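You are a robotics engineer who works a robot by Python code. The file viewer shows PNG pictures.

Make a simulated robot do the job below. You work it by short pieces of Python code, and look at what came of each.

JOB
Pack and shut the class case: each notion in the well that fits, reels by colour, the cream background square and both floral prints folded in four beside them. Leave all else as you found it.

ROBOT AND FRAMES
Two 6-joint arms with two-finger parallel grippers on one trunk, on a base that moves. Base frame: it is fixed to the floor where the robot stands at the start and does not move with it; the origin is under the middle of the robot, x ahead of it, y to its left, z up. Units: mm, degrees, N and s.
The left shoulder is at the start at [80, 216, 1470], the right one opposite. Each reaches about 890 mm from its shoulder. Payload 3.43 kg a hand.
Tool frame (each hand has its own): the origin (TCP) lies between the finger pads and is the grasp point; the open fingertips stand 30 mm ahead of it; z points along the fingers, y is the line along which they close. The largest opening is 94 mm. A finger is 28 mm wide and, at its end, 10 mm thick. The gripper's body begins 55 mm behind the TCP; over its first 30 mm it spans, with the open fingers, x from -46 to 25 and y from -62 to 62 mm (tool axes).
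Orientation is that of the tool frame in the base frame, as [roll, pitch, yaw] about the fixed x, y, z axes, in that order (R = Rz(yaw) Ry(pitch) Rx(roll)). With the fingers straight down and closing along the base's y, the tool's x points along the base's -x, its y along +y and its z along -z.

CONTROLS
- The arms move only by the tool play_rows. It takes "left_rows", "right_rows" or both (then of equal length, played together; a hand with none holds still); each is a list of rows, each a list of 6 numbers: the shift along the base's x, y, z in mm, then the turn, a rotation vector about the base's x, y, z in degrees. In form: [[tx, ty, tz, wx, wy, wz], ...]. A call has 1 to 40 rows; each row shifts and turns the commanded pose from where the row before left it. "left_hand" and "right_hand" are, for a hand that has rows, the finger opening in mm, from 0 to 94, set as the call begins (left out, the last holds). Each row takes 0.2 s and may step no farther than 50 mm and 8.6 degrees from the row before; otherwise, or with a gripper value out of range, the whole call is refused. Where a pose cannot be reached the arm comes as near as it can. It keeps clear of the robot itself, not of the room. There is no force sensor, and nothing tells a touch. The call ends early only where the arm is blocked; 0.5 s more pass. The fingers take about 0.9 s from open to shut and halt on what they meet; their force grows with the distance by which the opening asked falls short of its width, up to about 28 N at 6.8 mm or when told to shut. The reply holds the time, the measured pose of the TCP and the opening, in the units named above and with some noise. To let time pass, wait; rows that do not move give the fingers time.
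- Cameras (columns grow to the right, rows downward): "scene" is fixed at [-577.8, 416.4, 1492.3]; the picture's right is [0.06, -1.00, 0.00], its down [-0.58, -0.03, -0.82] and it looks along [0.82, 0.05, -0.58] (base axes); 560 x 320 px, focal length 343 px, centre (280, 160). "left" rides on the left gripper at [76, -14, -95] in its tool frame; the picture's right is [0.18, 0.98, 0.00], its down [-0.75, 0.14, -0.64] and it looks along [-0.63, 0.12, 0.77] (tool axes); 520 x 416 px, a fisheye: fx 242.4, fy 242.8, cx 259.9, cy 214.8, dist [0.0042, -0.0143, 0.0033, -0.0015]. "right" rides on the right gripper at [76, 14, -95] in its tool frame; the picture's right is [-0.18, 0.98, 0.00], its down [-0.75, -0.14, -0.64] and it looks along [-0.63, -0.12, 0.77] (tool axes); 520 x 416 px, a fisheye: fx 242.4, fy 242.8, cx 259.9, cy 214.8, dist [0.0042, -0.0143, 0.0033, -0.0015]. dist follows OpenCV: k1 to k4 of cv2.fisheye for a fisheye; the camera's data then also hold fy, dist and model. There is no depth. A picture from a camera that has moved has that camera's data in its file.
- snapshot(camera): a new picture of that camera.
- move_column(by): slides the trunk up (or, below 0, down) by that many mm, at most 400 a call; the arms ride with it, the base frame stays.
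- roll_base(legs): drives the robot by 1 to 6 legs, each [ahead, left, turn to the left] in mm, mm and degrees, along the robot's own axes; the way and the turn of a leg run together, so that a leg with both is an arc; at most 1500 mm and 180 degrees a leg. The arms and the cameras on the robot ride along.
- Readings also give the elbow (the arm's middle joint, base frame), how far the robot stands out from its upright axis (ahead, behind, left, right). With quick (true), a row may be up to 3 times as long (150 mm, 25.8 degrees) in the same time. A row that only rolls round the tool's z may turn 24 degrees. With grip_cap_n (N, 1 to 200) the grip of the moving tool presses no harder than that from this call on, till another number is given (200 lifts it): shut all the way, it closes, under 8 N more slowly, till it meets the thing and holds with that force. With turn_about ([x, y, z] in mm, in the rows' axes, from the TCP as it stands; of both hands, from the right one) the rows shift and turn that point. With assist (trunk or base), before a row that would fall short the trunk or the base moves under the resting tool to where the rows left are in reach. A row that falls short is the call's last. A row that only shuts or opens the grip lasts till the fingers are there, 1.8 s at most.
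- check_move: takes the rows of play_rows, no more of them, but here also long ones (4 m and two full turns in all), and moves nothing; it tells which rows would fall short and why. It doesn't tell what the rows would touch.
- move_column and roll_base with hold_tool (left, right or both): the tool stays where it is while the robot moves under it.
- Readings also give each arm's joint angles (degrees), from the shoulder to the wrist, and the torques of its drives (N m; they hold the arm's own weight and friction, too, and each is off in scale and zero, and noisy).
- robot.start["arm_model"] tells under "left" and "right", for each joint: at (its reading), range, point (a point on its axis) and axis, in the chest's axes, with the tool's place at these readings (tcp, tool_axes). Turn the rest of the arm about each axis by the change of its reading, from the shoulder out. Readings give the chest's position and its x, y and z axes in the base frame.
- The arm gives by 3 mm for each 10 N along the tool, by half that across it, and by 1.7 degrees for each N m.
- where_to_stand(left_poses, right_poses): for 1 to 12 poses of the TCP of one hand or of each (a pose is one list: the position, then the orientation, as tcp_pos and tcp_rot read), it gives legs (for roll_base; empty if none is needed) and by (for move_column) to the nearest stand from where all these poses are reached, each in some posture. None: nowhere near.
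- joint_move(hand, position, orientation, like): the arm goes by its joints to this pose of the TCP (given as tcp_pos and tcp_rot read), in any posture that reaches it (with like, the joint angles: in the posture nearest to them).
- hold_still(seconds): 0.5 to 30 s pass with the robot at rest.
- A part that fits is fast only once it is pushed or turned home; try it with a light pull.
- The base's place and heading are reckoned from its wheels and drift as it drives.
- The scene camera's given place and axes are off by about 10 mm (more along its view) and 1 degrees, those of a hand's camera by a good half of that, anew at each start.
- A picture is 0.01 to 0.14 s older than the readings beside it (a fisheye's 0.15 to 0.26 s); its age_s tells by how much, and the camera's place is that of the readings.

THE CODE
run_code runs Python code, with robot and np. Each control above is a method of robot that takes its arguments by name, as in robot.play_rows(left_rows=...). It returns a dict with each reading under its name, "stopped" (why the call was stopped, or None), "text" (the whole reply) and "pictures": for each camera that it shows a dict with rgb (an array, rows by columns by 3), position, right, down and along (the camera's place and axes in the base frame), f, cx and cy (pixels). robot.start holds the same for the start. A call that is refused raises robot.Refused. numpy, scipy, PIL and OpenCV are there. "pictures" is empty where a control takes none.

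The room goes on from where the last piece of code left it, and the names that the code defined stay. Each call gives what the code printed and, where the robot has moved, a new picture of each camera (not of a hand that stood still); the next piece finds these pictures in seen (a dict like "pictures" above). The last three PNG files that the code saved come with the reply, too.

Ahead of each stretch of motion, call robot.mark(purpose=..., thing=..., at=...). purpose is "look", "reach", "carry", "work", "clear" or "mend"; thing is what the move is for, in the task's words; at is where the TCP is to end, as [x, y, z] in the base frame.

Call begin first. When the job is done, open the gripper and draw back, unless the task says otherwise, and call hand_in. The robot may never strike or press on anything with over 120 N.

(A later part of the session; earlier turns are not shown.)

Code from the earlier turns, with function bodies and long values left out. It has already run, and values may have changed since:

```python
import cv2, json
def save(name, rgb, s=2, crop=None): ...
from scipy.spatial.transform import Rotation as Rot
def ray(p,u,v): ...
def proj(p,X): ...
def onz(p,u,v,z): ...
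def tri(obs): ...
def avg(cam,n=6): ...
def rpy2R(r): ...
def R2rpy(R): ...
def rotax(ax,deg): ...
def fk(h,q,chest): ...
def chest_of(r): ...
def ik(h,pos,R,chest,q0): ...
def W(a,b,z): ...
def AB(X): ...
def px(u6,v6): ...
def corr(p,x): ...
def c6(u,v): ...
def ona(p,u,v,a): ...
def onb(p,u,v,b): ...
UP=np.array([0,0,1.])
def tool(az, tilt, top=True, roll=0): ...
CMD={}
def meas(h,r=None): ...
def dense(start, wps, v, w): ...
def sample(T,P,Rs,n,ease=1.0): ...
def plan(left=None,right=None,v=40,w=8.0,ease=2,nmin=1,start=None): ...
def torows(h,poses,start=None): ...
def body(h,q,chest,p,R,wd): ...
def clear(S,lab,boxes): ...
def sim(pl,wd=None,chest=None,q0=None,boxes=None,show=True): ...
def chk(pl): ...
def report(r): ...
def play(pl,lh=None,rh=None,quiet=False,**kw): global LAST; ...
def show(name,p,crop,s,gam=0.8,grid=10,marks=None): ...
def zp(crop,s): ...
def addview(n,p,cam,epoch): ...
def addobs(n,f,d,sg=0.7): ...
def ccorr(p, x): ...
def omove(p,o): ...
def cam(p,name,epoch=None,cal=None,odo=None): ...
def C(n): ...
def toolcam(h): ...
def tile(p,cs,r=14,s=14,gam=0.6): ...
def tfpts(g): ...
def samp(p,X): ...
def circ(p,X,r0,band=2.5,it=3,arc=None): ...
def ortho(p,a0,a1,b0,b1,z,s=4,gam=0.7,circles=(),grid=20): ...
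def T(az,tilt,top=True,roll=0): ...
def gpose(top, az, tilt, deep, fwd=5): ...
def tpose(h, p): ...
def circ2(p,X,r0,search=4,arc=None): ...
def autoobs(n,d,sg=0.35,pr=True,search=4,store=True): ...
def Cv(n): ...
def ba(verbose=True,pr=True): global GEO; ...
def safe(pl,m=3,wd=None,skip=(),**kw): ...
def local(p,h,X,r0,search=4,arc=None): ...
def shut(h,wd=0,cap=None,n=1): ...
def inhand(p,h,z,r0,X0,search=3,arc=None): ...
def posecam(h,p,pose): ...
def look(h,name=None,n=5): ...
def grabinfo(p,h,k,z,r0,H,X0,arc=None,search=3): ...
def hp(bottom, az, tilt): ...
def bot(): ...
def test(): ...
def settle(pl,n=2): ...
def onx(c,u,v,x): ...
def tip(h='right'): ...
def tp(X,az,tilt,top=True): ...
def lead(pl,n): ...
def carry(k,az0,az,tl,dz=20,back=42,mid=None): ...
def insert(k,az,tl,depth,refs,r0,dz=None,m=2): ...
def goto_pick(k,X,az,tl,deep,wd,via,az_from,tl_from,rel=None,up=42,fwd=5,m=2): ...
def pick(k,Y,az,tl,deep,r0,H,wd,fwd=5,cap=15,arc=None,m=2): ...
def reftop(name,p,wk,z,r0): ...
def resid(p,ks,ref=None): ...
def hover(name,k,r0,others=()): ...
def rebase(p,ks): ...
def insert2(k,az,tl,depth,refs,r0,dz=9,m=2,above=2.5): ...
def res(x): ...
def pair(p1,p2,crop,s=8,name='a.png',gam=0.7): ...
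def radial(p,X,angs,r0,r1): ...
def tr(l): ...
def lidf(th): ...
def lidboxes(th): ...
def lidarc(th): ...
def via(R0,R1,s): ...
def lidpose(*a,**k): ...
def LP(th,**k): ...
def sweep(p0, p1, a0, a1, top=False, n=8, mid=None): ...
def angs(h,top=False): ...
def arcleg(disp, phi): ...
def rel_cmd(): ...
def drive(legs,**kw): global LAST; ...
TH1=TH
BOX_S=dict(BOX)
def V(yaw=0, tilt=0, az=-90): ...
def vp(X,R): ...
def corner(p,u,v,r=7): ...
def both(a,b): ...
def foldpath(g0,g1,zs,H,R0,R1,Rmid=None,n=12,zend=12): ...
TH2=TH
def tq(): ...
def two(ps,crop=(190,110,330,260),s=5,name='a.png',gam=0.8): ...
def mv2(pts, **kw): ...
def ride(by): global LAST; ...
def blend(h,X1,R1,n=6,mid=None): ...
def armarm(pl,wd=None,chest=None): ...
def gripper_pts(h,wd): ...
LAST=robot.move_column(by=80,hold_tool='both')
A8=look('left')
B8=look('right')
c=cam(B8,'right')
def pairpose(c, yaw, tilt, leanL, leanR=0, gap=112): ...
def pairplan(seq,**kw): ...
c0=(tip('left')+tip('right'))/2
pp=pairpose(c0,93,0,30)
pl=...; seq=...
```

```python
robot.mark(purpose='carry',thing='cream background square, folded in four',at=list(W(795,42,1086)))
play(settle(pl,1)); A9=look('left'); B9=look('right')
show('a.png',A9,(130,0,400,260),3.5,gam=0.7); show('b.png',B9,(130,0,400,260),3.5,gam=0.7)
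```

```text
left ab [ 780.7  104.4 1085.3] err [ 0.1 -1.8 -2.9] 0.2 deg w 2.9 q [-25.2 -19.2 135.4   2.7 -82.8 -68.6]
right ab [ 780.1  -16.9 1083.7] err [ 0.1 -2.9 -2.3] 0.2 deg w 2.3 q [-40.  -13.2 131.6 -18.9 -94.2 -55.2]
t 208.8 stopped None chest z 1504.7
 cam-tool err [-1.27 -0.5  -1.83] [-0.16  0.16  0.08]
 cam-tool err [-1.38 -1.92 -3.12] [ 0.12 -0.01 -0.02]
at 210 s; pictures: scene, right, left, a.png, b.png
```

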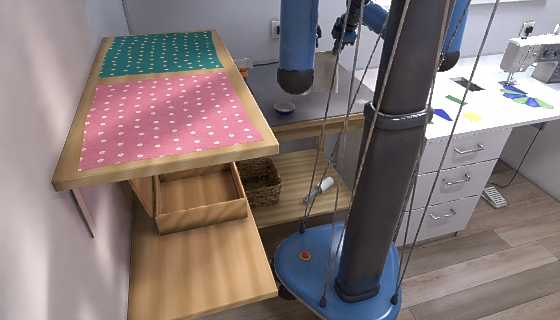

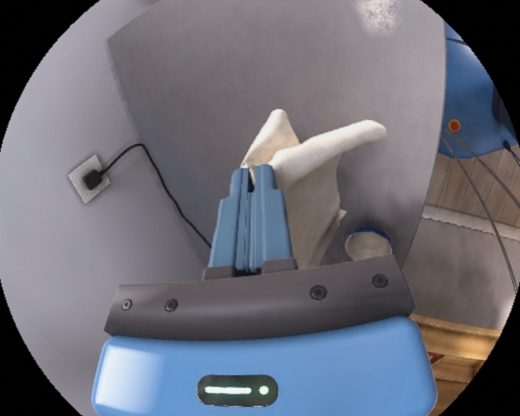

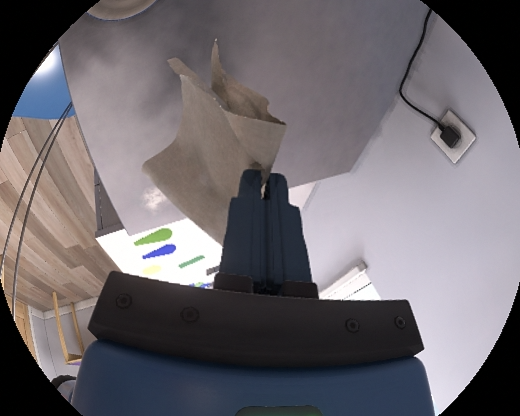

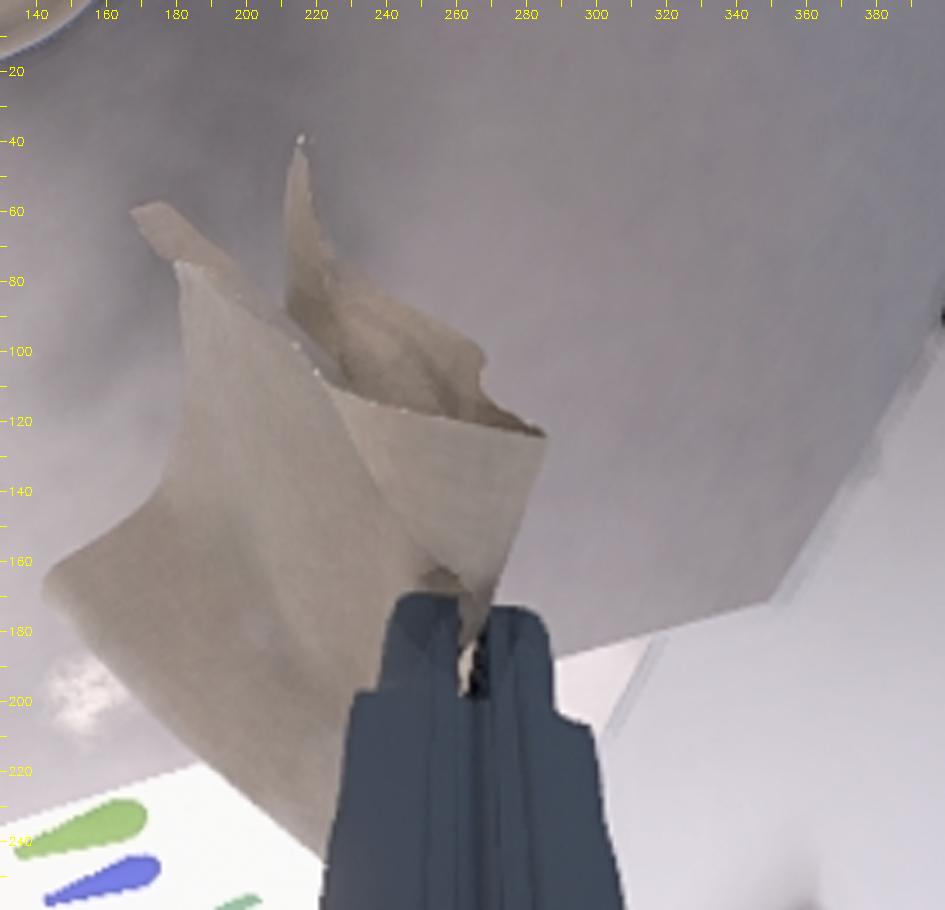

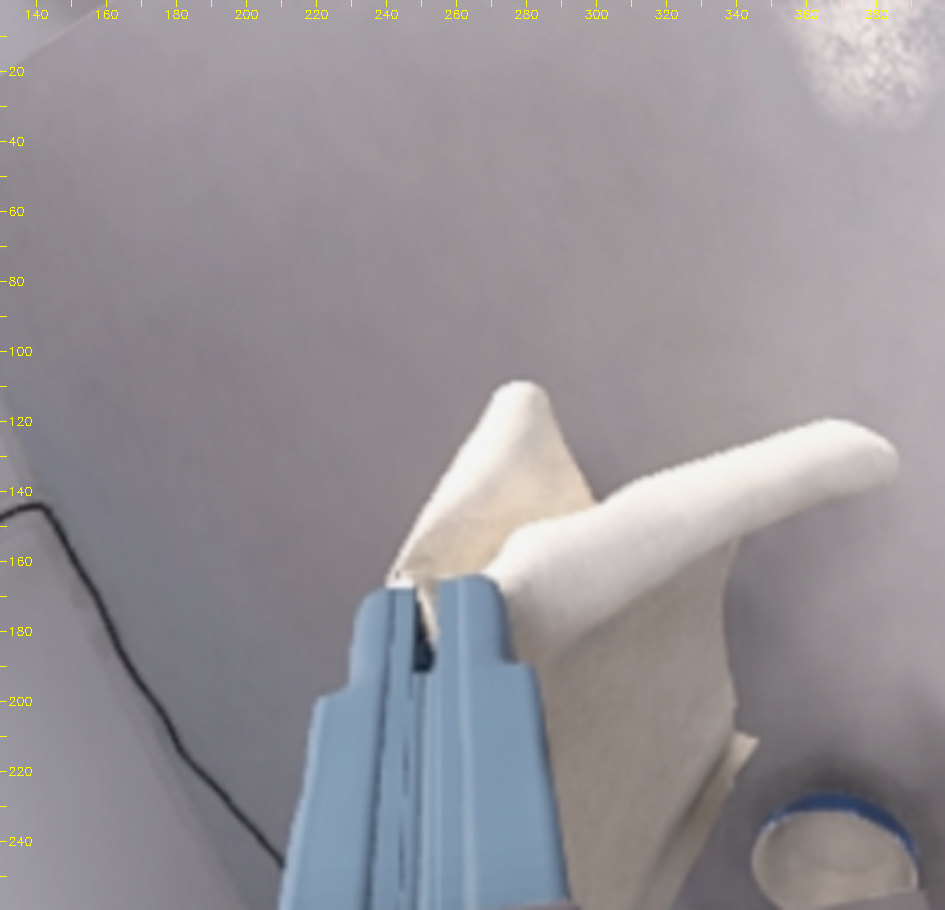

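```python
from PIL import Image
p=robot.snapshot(camera='scene')['pictures']['scene']
Image.fromarray(p['rgb']).resize((1680,960),Image.LANCZOS).save('a.png')
pl_=robot.snapshot(camera='left')['pictures']['left'];pr_=robot.snapshot(camera='right')['pictures']['right']
Image.fromarray(np.hstack([pl_['rgb'],pr_['rgb']])).resize((1560,624),Image.LANCZOS).save('b.png')
```

```text
at 210 s; pictures: a.png, b.png
```

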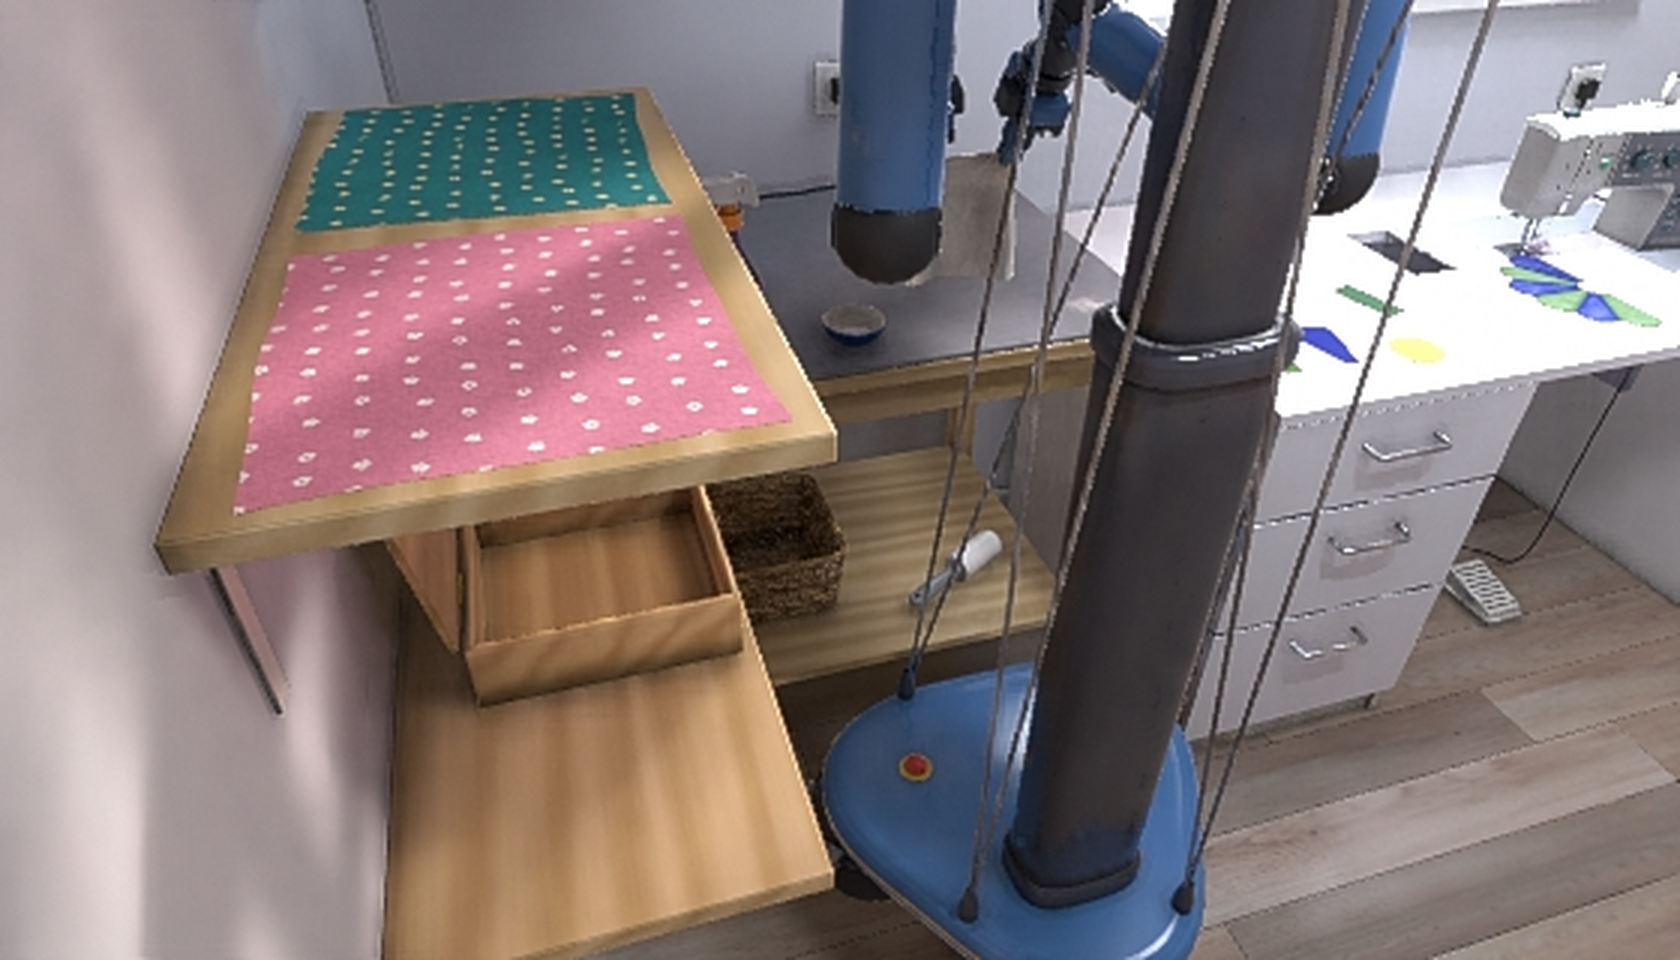

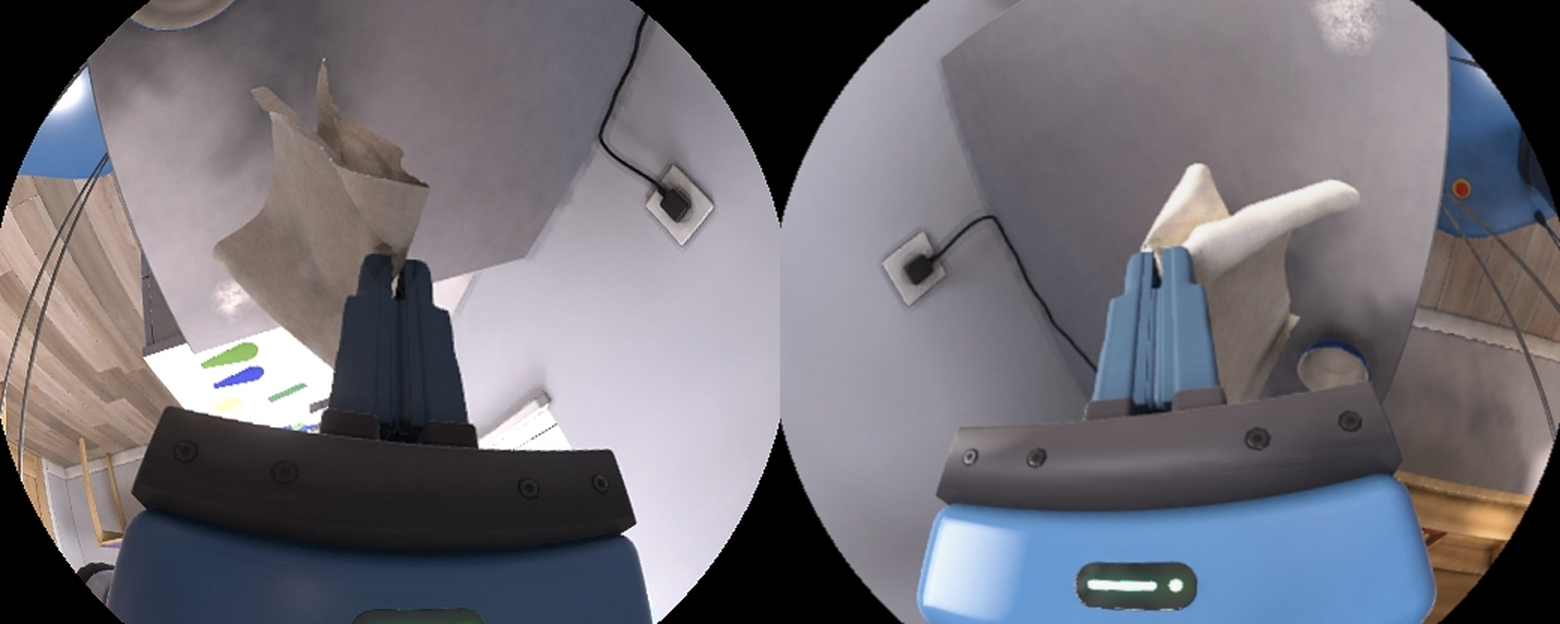

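```python
TH=TH1; BOX=dict(BOX_S)
robot.mark(purpose='carry',thing='cream background square, folded in four',at=W(323,362,1085).round().tolist())
TH=TH2
drive([[-84,-48,0],[0,0,90]])
TH=TH1
x,y,hd=LAST['robot x, y, heading']; print(AB([x,y,0]),hd-TH); report(LAST)
print(AB(tip('left')),AB(tip('right')))
```

```text
base [325.3  -9.3   0. ] 93.87237123609299 []
left ab [ 230.6  358.7 1087.4] err [ 1.  -1.7 -0.5] 0.3 deg w 2.9 q [-25.2 -19.3 135.5   2.6 -82.6 -68.6]
right ab [ 349.8  367.2 1084.6] err [ 0.1 -0.7 -1.1] 0.2 deg w 2.3 q [-40.  -13.1 131.6 -18.8 -94.3 -55.4]
t 214.5 stopped None chest z 1504.5
[324.4 -26.3   0. ] 90.87237123609299
left ab [ 249.1  346.1 1087.4] err [ 0.9 -1.8 -0.5] 0.3 deg w 2.9 q [-25.2 -19.3 135.5   2.6 -82.6 -68.6]
right ab [ 368.6  348.4 1084.6] err [ 0.1 -0.7 -1.1] 0.2 deg w 2.3 q [-40.  -13.1 131.6 -18.8 -94.3 -55.4]
t 214.5 stopped None chest z 1504.5
[ 256.3  362.4 1062.9] [ 368.3  364.  1059.7]
at 214 s; pictures: scene, right, left
```

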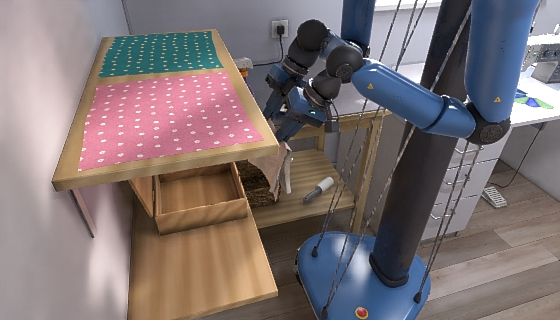

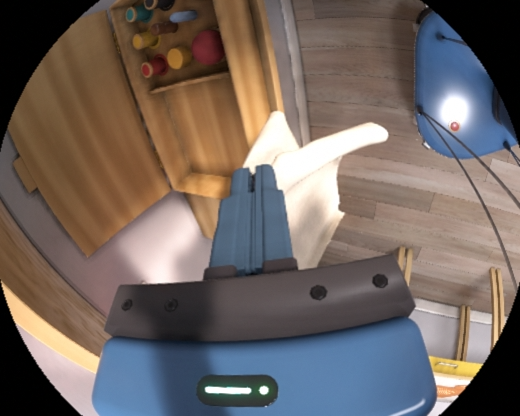

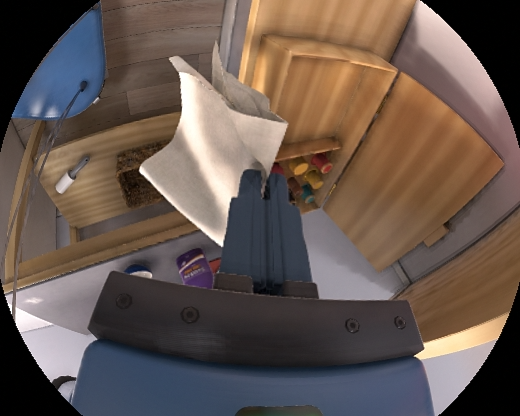

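```python
pL=look('left'); pR=look('right'); cL=cam(pL,'left'); cR=cam(pR,'right')
def rect(a0,a1,b0,b1,z): 
    P=[(a0,b0),(a1,b0),(a1,b1),(a0,b1),(a0,b0)]; out=[]
    for i in range(4):
        for s in np.linspace(0,1,12): out.append(W(P[i][0]*(1-s)+P[i+1][0]*s,P[i][1]*(1-s)+P[i+1][1]*s,z))
    return np.array(out)
o1=ortho(cL,180,660,420,720,925,s=2.5); o2=ortho(cR,180,660,420,720,925,s=2.5)
for o in (o1,o2): cv2.rectangle(o,(int((220-180)*2.5),int((720-679)*2.5)),(int((608-180)*2.5),int((720-461)*2.5)),(0,255,0),1)
Image.fromarray(np.vstack([o1,o2])).save('a.png')
```

```text
cam-tool err [ 0.25 -1.81 -1.51] [ 0.01 -0.19  0.16]
 cam-tool err [ 0.84 -1.04 -1.53] [0.04 0.07 0.02]
at 214 s; pictures: a.png
```

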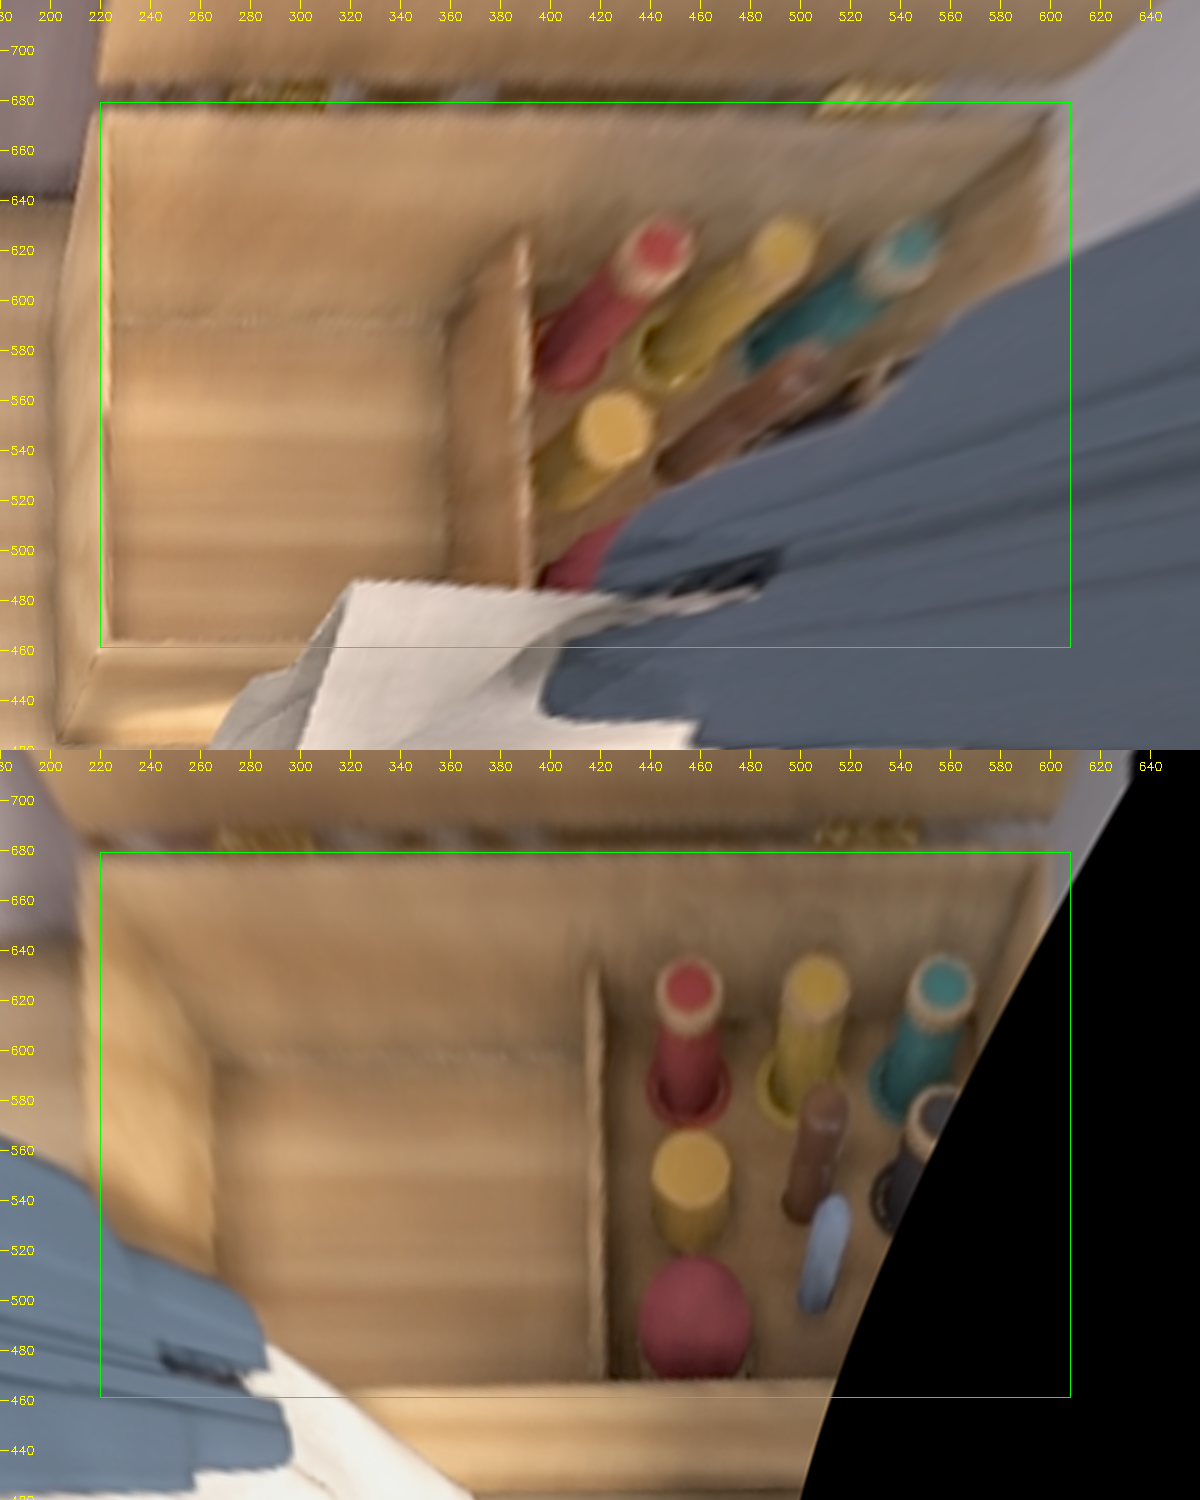

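```python
pS=avg('scene',6); cS=cam(pS,'scene')
show('a.png',cS,(220,90,330,220),9,marks=[tip('left'),tip('right')])
show('b.png',cL,(120,20,320,260),5,marks=[tip('left'),tip('right')])
show('c.png',cR,(220,90,420,290),5,marks=[tip('left'),tip('right')])
print(AB(cL['position']),AB(cR['position']))
```

```text
[ 148.8  302.3 1136.4] [ 449.9  288.1 1161.3]
at 214 s; pictures: a.png, b.png, c.png
```

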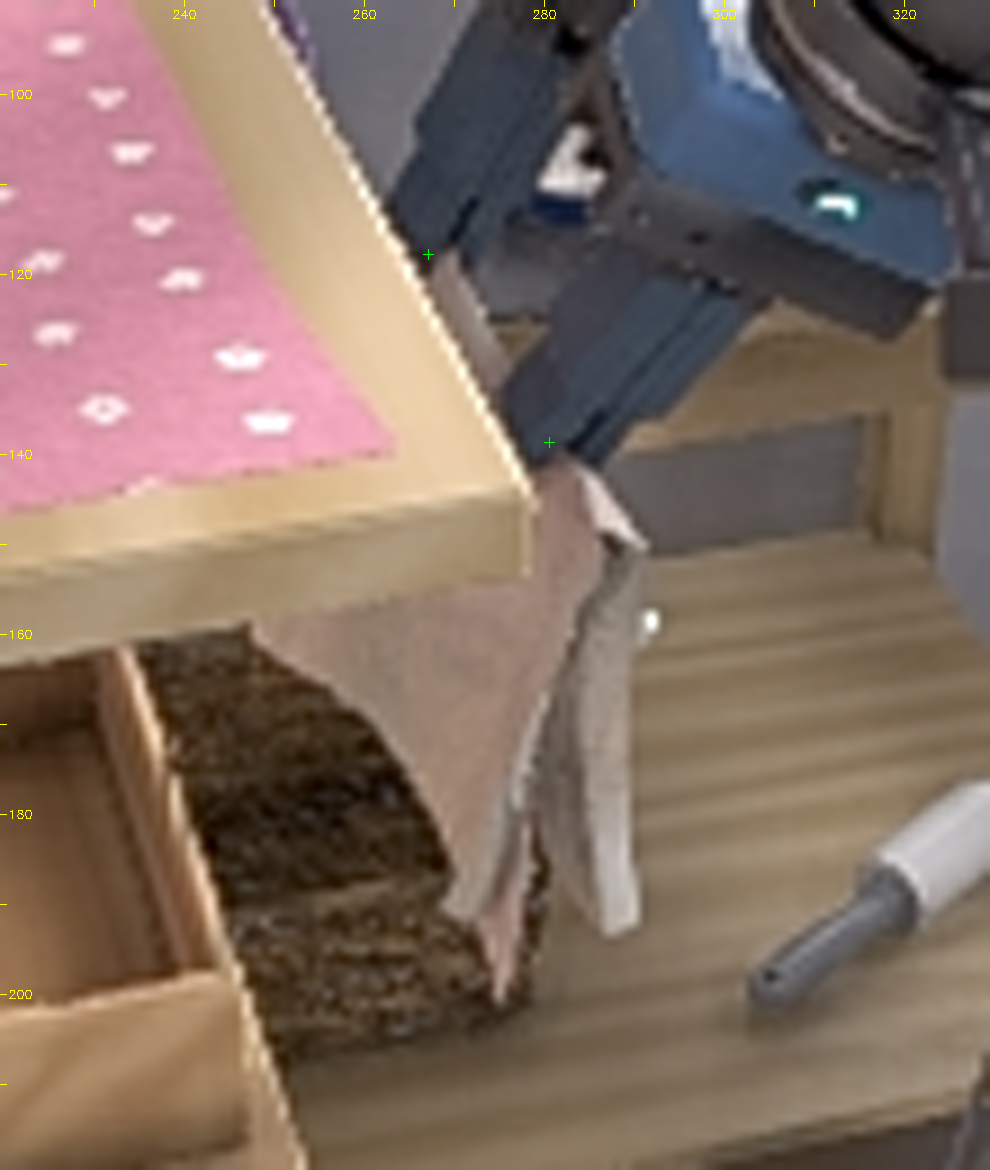

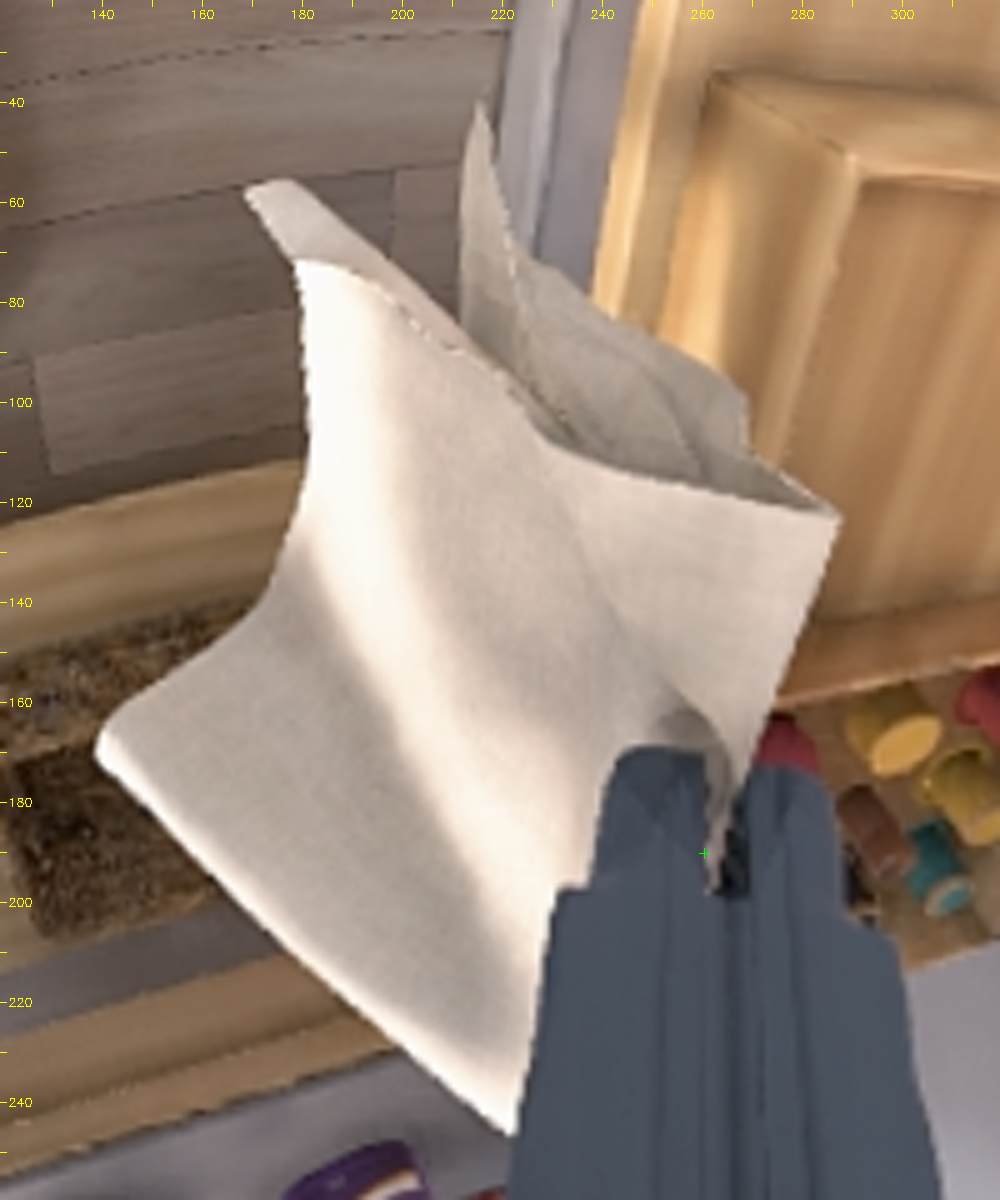

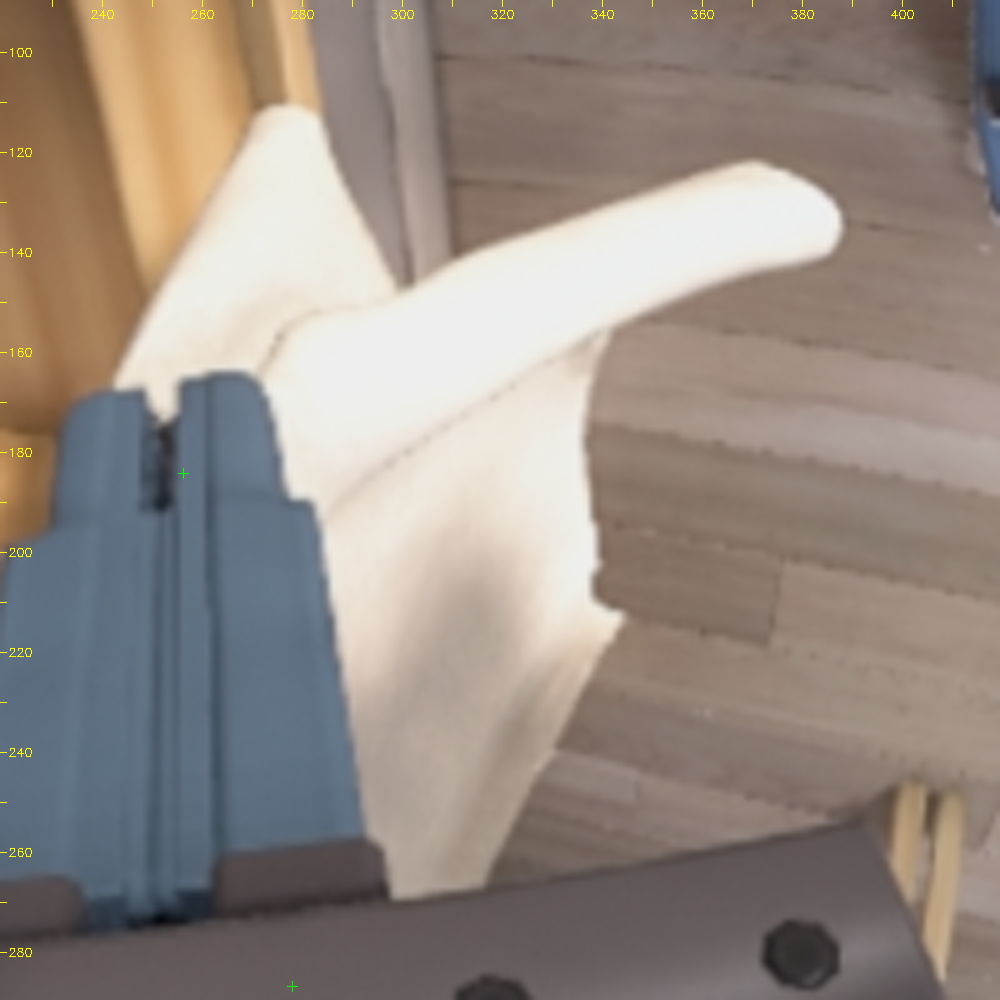

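```python
for nm,obs in dict(lbw=[(cS,275,201),(cL,216,40)],lbr=[(cS,270,191),(cL,180,72)],flap=[(cS,247,159),(cL,287,123)],rbr=[(cS,289,193),(cL,140,169),(cR,383,132)],rbr2=[(cL,140,169),(cR,383,132)],lbr2=[(cL,180,72),(cR,344,212)],lbr3=[(cL,170,58),(cR,344,212)]).items():
    X,r=tri(obs); print(nm,AB(X),r)
def shiftbox(B,da,db,keys=None):
    return {k:((v[0][0]+da,v[0][1]+da),(v[1][0]+db,v[1][1]+db),v[2]) if (keys is None or k in keys) else v for k,v in B.items()}
BOX=shiftbox(BOX_S,-4,1)
BOX['notions']=((430,590),(470,665),(880,921))
def PP(a,b,z,tilt,leanL=16,leanR=0,gap=112): return (W(a,b,z),90,tilt,leanL,leanR,gap)
seq=[PP(335,430,1045,35),PP(338,475,1015,40),PP(338,530,968,40),PP(338,585,925,38),PP(338,625,900,34),PP(338,652,884,30)]
pl=pairplan(seq,v=25)
sim(pl); print(armarm(pl)[::4])
```

```text
lbw [216.4 387.  903.6] [1.0, 1.0]
lbr [271.8 370.6 876.1] [16.5, 16.5]
flap [278.5 437.5 992.1] [10.2, 10.2]
rbr [339.4 303.5 866.4] [45.7, 47.3, 7.0]
rbr2 [353.5 296.5 919.1] [1.9, 1.9]
lbr2 [239.  341.8 923.7] [5.2, 5.2]
lbr3 [228.4 339.6 910.8] [0.5, 0.5]
left 16 rows ikerr 0.0 end [-13.9  28.6  45.7  13.7 -42.7 -88.7] 
   min [-25. -18.  46.   2. -82. -89.] max [-14.  29. 135.  14. -43. -69.] maxstep 10.0 
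   {'lower': (19, 'grip', 15), 'upper': (36, 'ball', 9), 'cf': (46, 'grip', 10), 'cl': (13, 'grip', 14), 'cb': (12, 'grip', 15), 'lid0': (33, 'grip', 15), 'lid1': (34, 'grip', 15), 'lid2': (35, 'grip', 15), 'lid3': (38, 'grip', 15), 'lid4': (46, 'grip', 15), 'lid5': (58, 'grip', 15), 'lid6': (69, 'grip', 15)}
right 16 rows ikerr 0.0 end [-15.6  27.2  49.  -11.  -47.7 -68.2] 
   min [-39. -13.  49. -19. -94. -68.] max [-16.  27. 131. -11. -48. -56.] maxstep 9.0 
   {'lower': (19, 'grip', 15), 'upper': (36, 'ball', 9), 'cf': (47, 'grip', 11), 'cb': (14, 'grip', 15), 'div': (7, 'grip', 13), 'block': (15, 'grip', 14), 'lid0': (36, 'grip', 15), 'lid1': (41, 'grip', 15), 'lid2': (40, 'grip', 15), 'lid3': (43, 'grip', 15), 'lid4': (49, 'grip', 15), 'lid5': (59, 'grip', 15), 'lid6': (71, 'grip', 15), 'notions': (17, 'grip', 15)}
   arm-arm 45
[(45, 'grip', 120, 'grip', 133), (45, 'grip', 120, 'grip', 133), (45, 'grip', 132, 'grip', 121), (45, 'grip', 132, 'grip', 121)]
at 214 s; pictures: none, as the robot has not moved
```

```python
robot.mark(purpose='carry',thing='cream background square, folded in four',at=W(338,640,912).round().tolist())
seq=[PP(334,420,1050,35),PP(337,475,1015,40),PP(337,530,970,40),PP(337,570,940,39)]
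play(settle(safe(pairplan(seq,v=22))))
pS=avg('scene',4); cS=cam(pS,'scene'); show('a.png',cS,(140,120,300,250),7)
```

```text
left 14 rows ik 0.0 min [-25. -18.  85.   1. -82. -82.] max [-17.   6. 135.   7. -50. -69.] {}
right 14 rows ik 0.0 min [-39. -13.  86. -19. -94. -64.] max [-20.   6. 131. -16. -56. -56.] {}
left ab [273.8 550.9 965.1] err [ 1.  -0.9 -0.5] 0.6 deg w 2.9 q [-17.6   5.7  85.5   6.4 -49.6 -81. ]
right ab [396.  549.4 961.6] err [ 3.  -1.7 -1.7] 0.2 deg w 2.3 q [-20.2   5.7  86.3 -15.9 -56.  -64.2]
t 217.8 stopped None chest z 1504.5
at 218 s; pictures: scene, right, left, a.png
```

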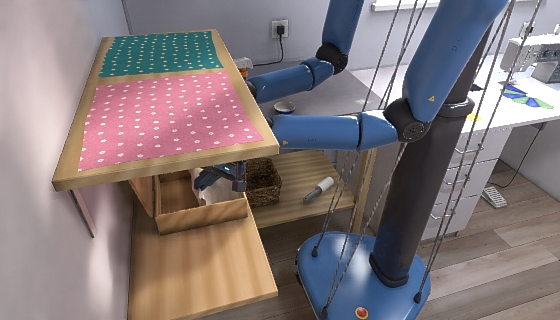

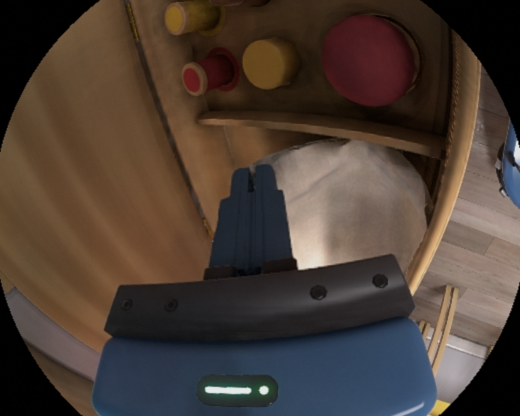

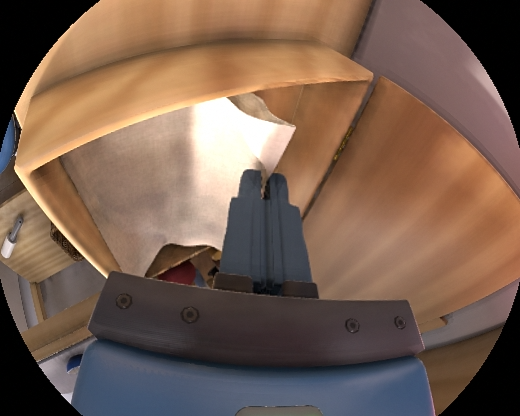

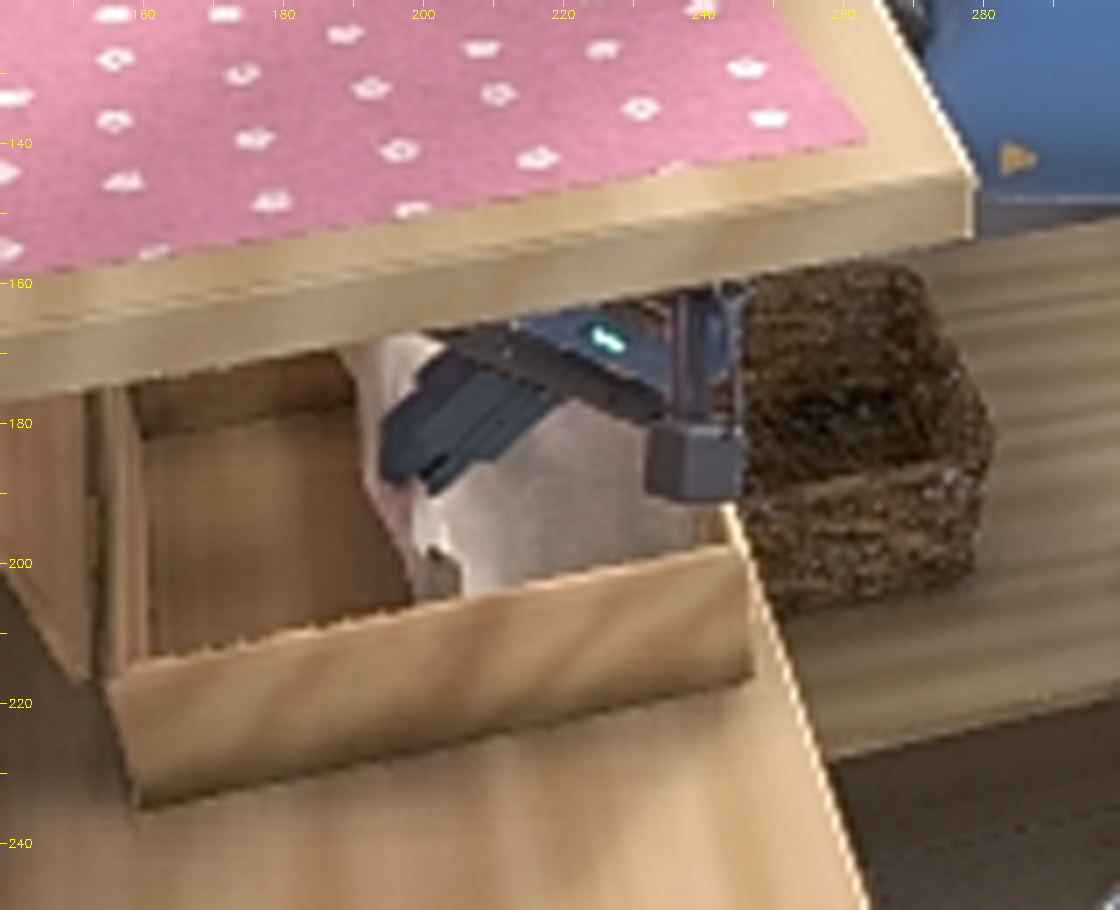

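```python
pL=look('left'); pR=look('right'); cL=cam(pL,'left'); cR=cam(pR,'right')
o1=ortho(cL,190,470,440,700,925,s=2.5); o2=ortho(cR,300,580,440,700,900,s=2.5)
o3=ortho(cL,190,470,440,700,868,s=2.5); o4=ortho(cR,190,470,440,700,868,s=2.5)
Image.fromarray(np.vstack([np.hstack([o1,o2]),np.hstack([o3,o4])])).save('a.png')
```

```text
cam-tool err [ 0.52 -3.12 -0.16] [0.45 0.04 0.31]
 cam-tool err [ 1.43 -0.59 -2.19] [ 0.03  0.03 -0.02]
at 218 s; pictures: a.png
```

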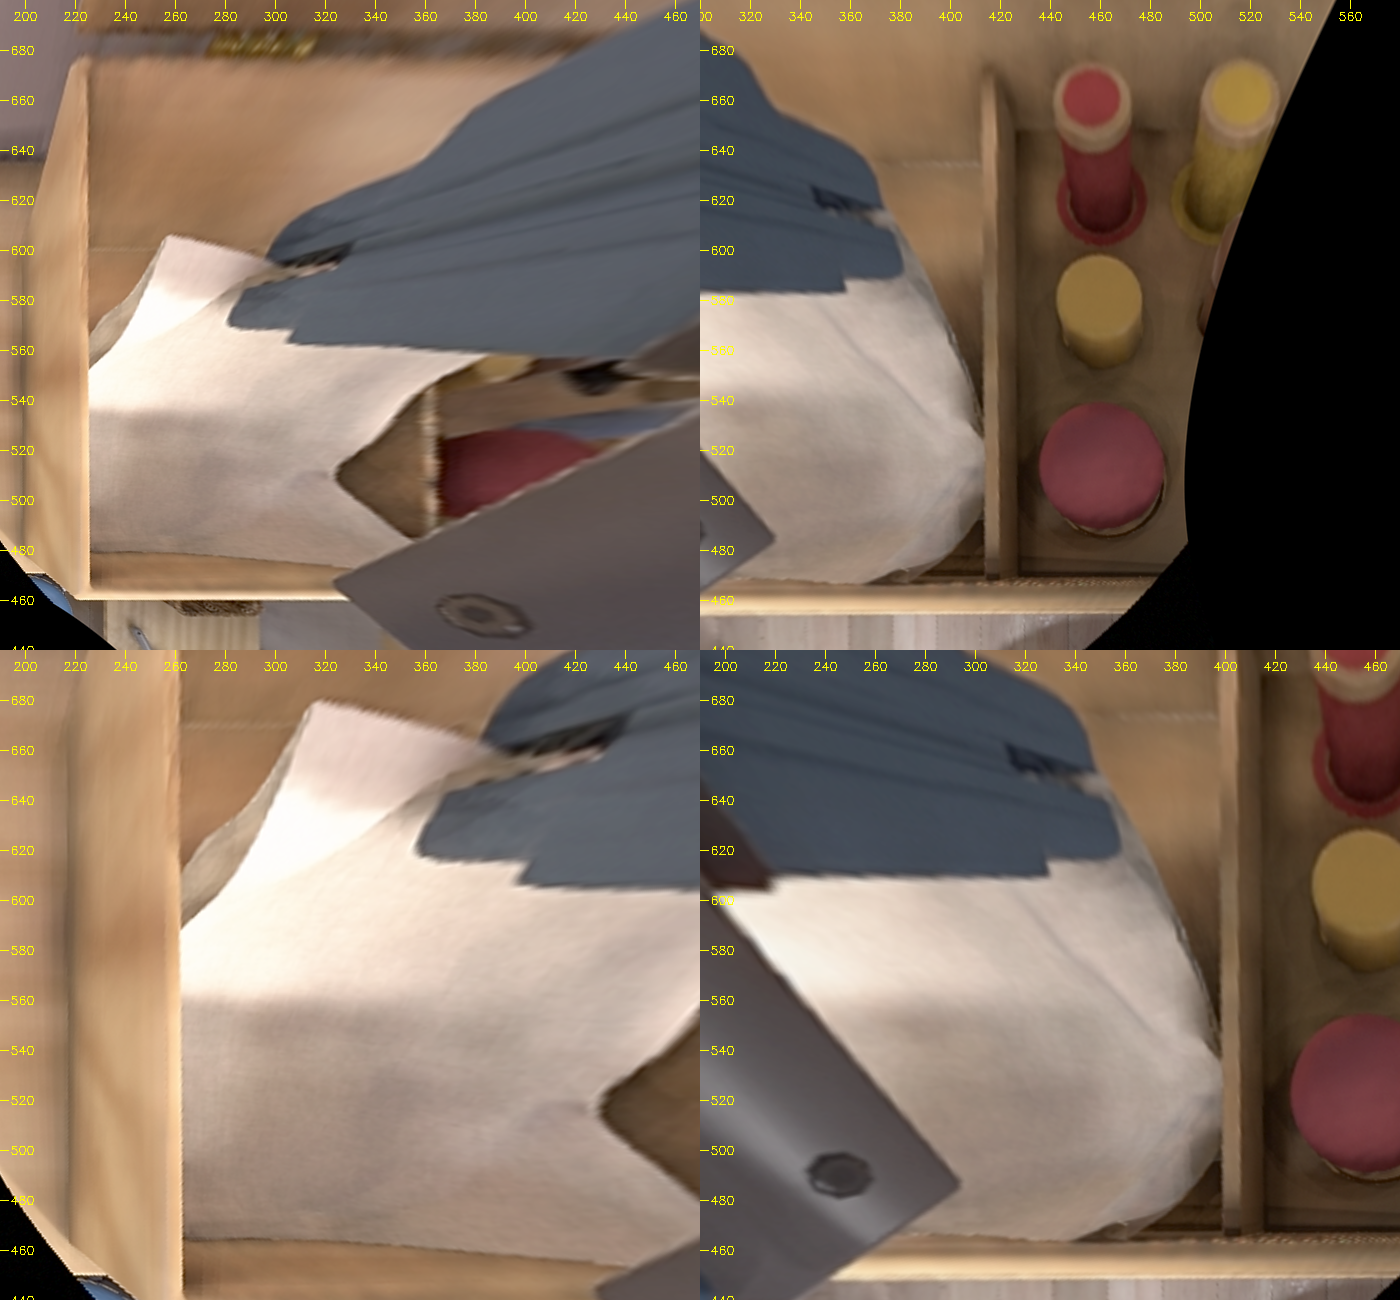

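```python
seq=[PP(336,612,912,36),PP(335,636,894,32),PP(335,648,884,30)]
play(settle(safe(pairplan(seq,v=16)),1)); tq()
pS=avg('scene',4); cS=cam(pS,'scene'); show('a.png',cS,(140,120,300,250),7)
```

```text
left 9 rows ik 0.0 min [-17.   7.  48.   7. -50. -89.] max [-14.  27.  84.  14. -43. -82.] {'cl': (10, 'grip', 7)}
right 9 rows ik 0.0 min [-20.   6.  50. -16. -56. -68.] max [-16.  27.  85. -11. -48. -64.] {'div': (9, 'grip', 5)}
left ab [271.3 633.7 911.5] err [ 0.6  0.1 -0.7] 0.4 deg w 2.9 q [-13.7  27.2  47.9  13.7 -43.1 -88.6]
right ab [393.  631.5 908.2] err [ 2.  -1.5 -1.8] 0.3 deg w 2.3 q [-16.   26.2  50.3 -11.3 -47.9 -67.6]
t 220.7 stopped None chest z 1504.5
[[1.4, 23.0, 6.1, -0.2, 0.5, 0.3], [-0.1, 13.9, 5.6, -0.4, 0.7, 0.1]]
at 221 s; pictures: scene, right, left, a.png
```

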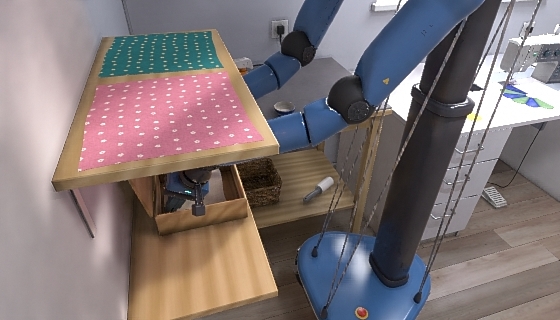

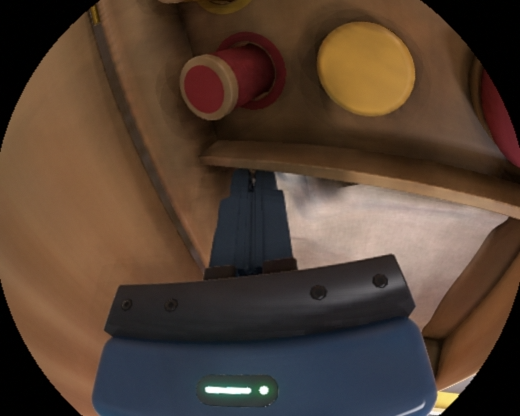

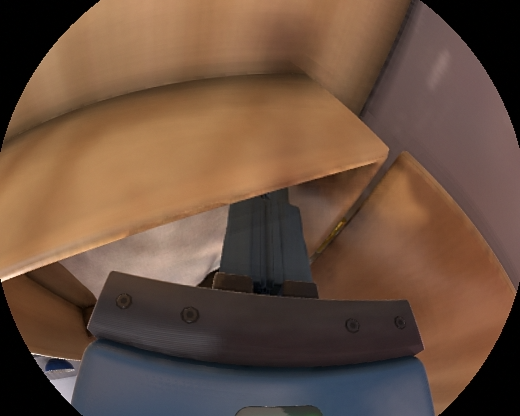

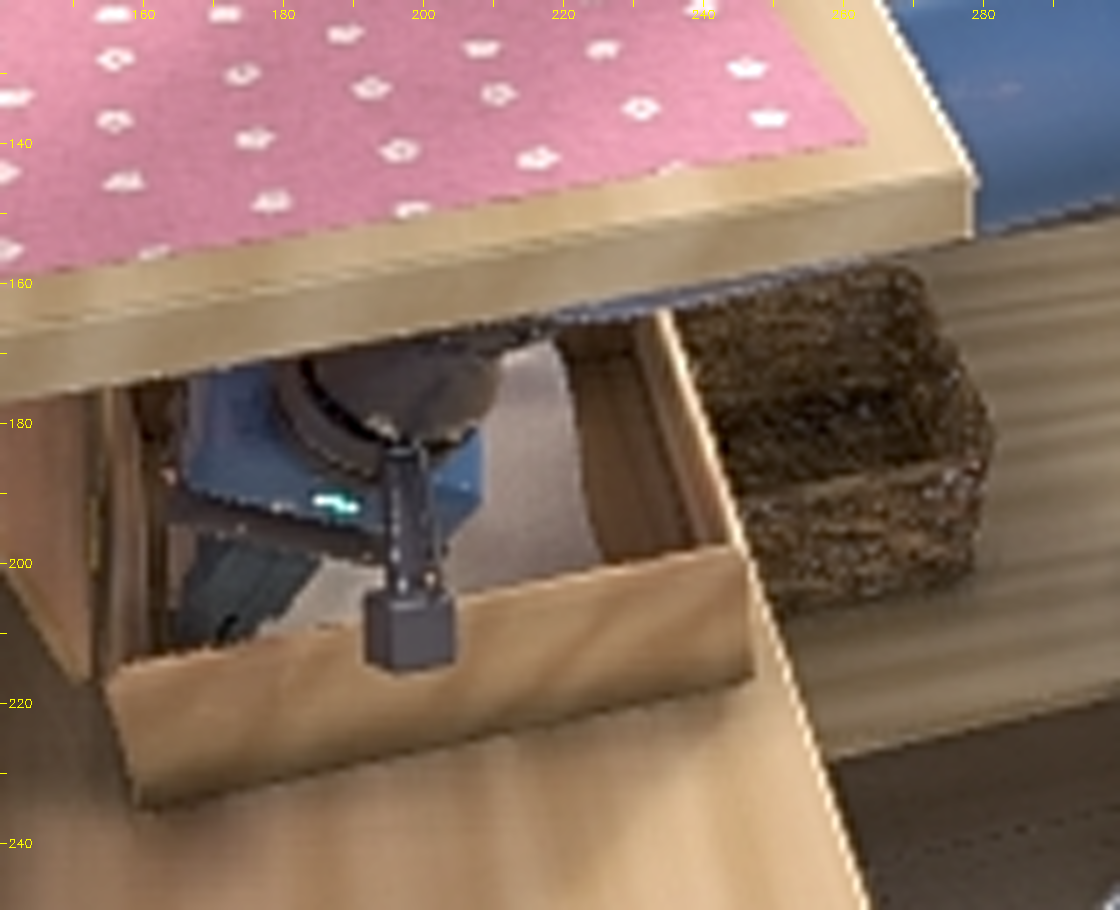

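```python
robot.mark(purpose='clear',thing='cream background square',at=W(335,540,1010).round().tolist())
play({h:[CMD[h]]*2 for h in CMD},lh=15,rh=15,quiet=True)
seq=[PP(335,646,900,30),PP(335,636,930,31),PP(335,590,975,34,14,2,130),PP(335,550,990,36,12,4,150)]
play(settle(safe(pairplan(seq,v=25),wd={'left':15,'right':15}),2))
pL=look('left'); pR=look('right'); cL=cam(pL,'left'); cR=cam(pR,'right')
o3=ortho(cL,190,470,440,700,874,s=2.5); o4=ortho(cR,190,470,440,700,874,s=2.5)
Image.fromarray(np.hstack([o3,o4])).save('b.png')
pS=avg('scene',4); cS=cam(pS,'scene'); show('a.png',cS,(140,120,300,250),7)
```

```text
left 9 rows ik 0.0 min [-17.   4.  50.   2. -65. -88.] max [-14.  27.  99.  13. -45. -78.] {'upper': (-14, 'ball', 6), 'cl': (12, 'grip', 0), 'cb': (11, 'grip', 0)}
Traceback (most recent call last):
  File "code109", line 4, in <module>
    play(settle(safe(pairplan(seq,v=25),wd={'left':15,'right':15}),2))
                ~~~~^^^^^^^^^^^^^^^^^^^^^^^^^^^^^^^^^^^^^^^^^^^^^^
  File "code20", line 61, in safe
    assert all(v[0]>=(max(m,8) if k=='upper' and m>0 else m) for k,v in worst.items()),'too near'
           ~~~^^^^^^^^^^^^^^^^^^^^^^^^^^^^^^^^^^^^^^^^^^^^^^^^^^^^^^^^^^^^^^^^^^^^^^^^
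AssertionError: too near
at 222 s; pictures: scene, right, left
```

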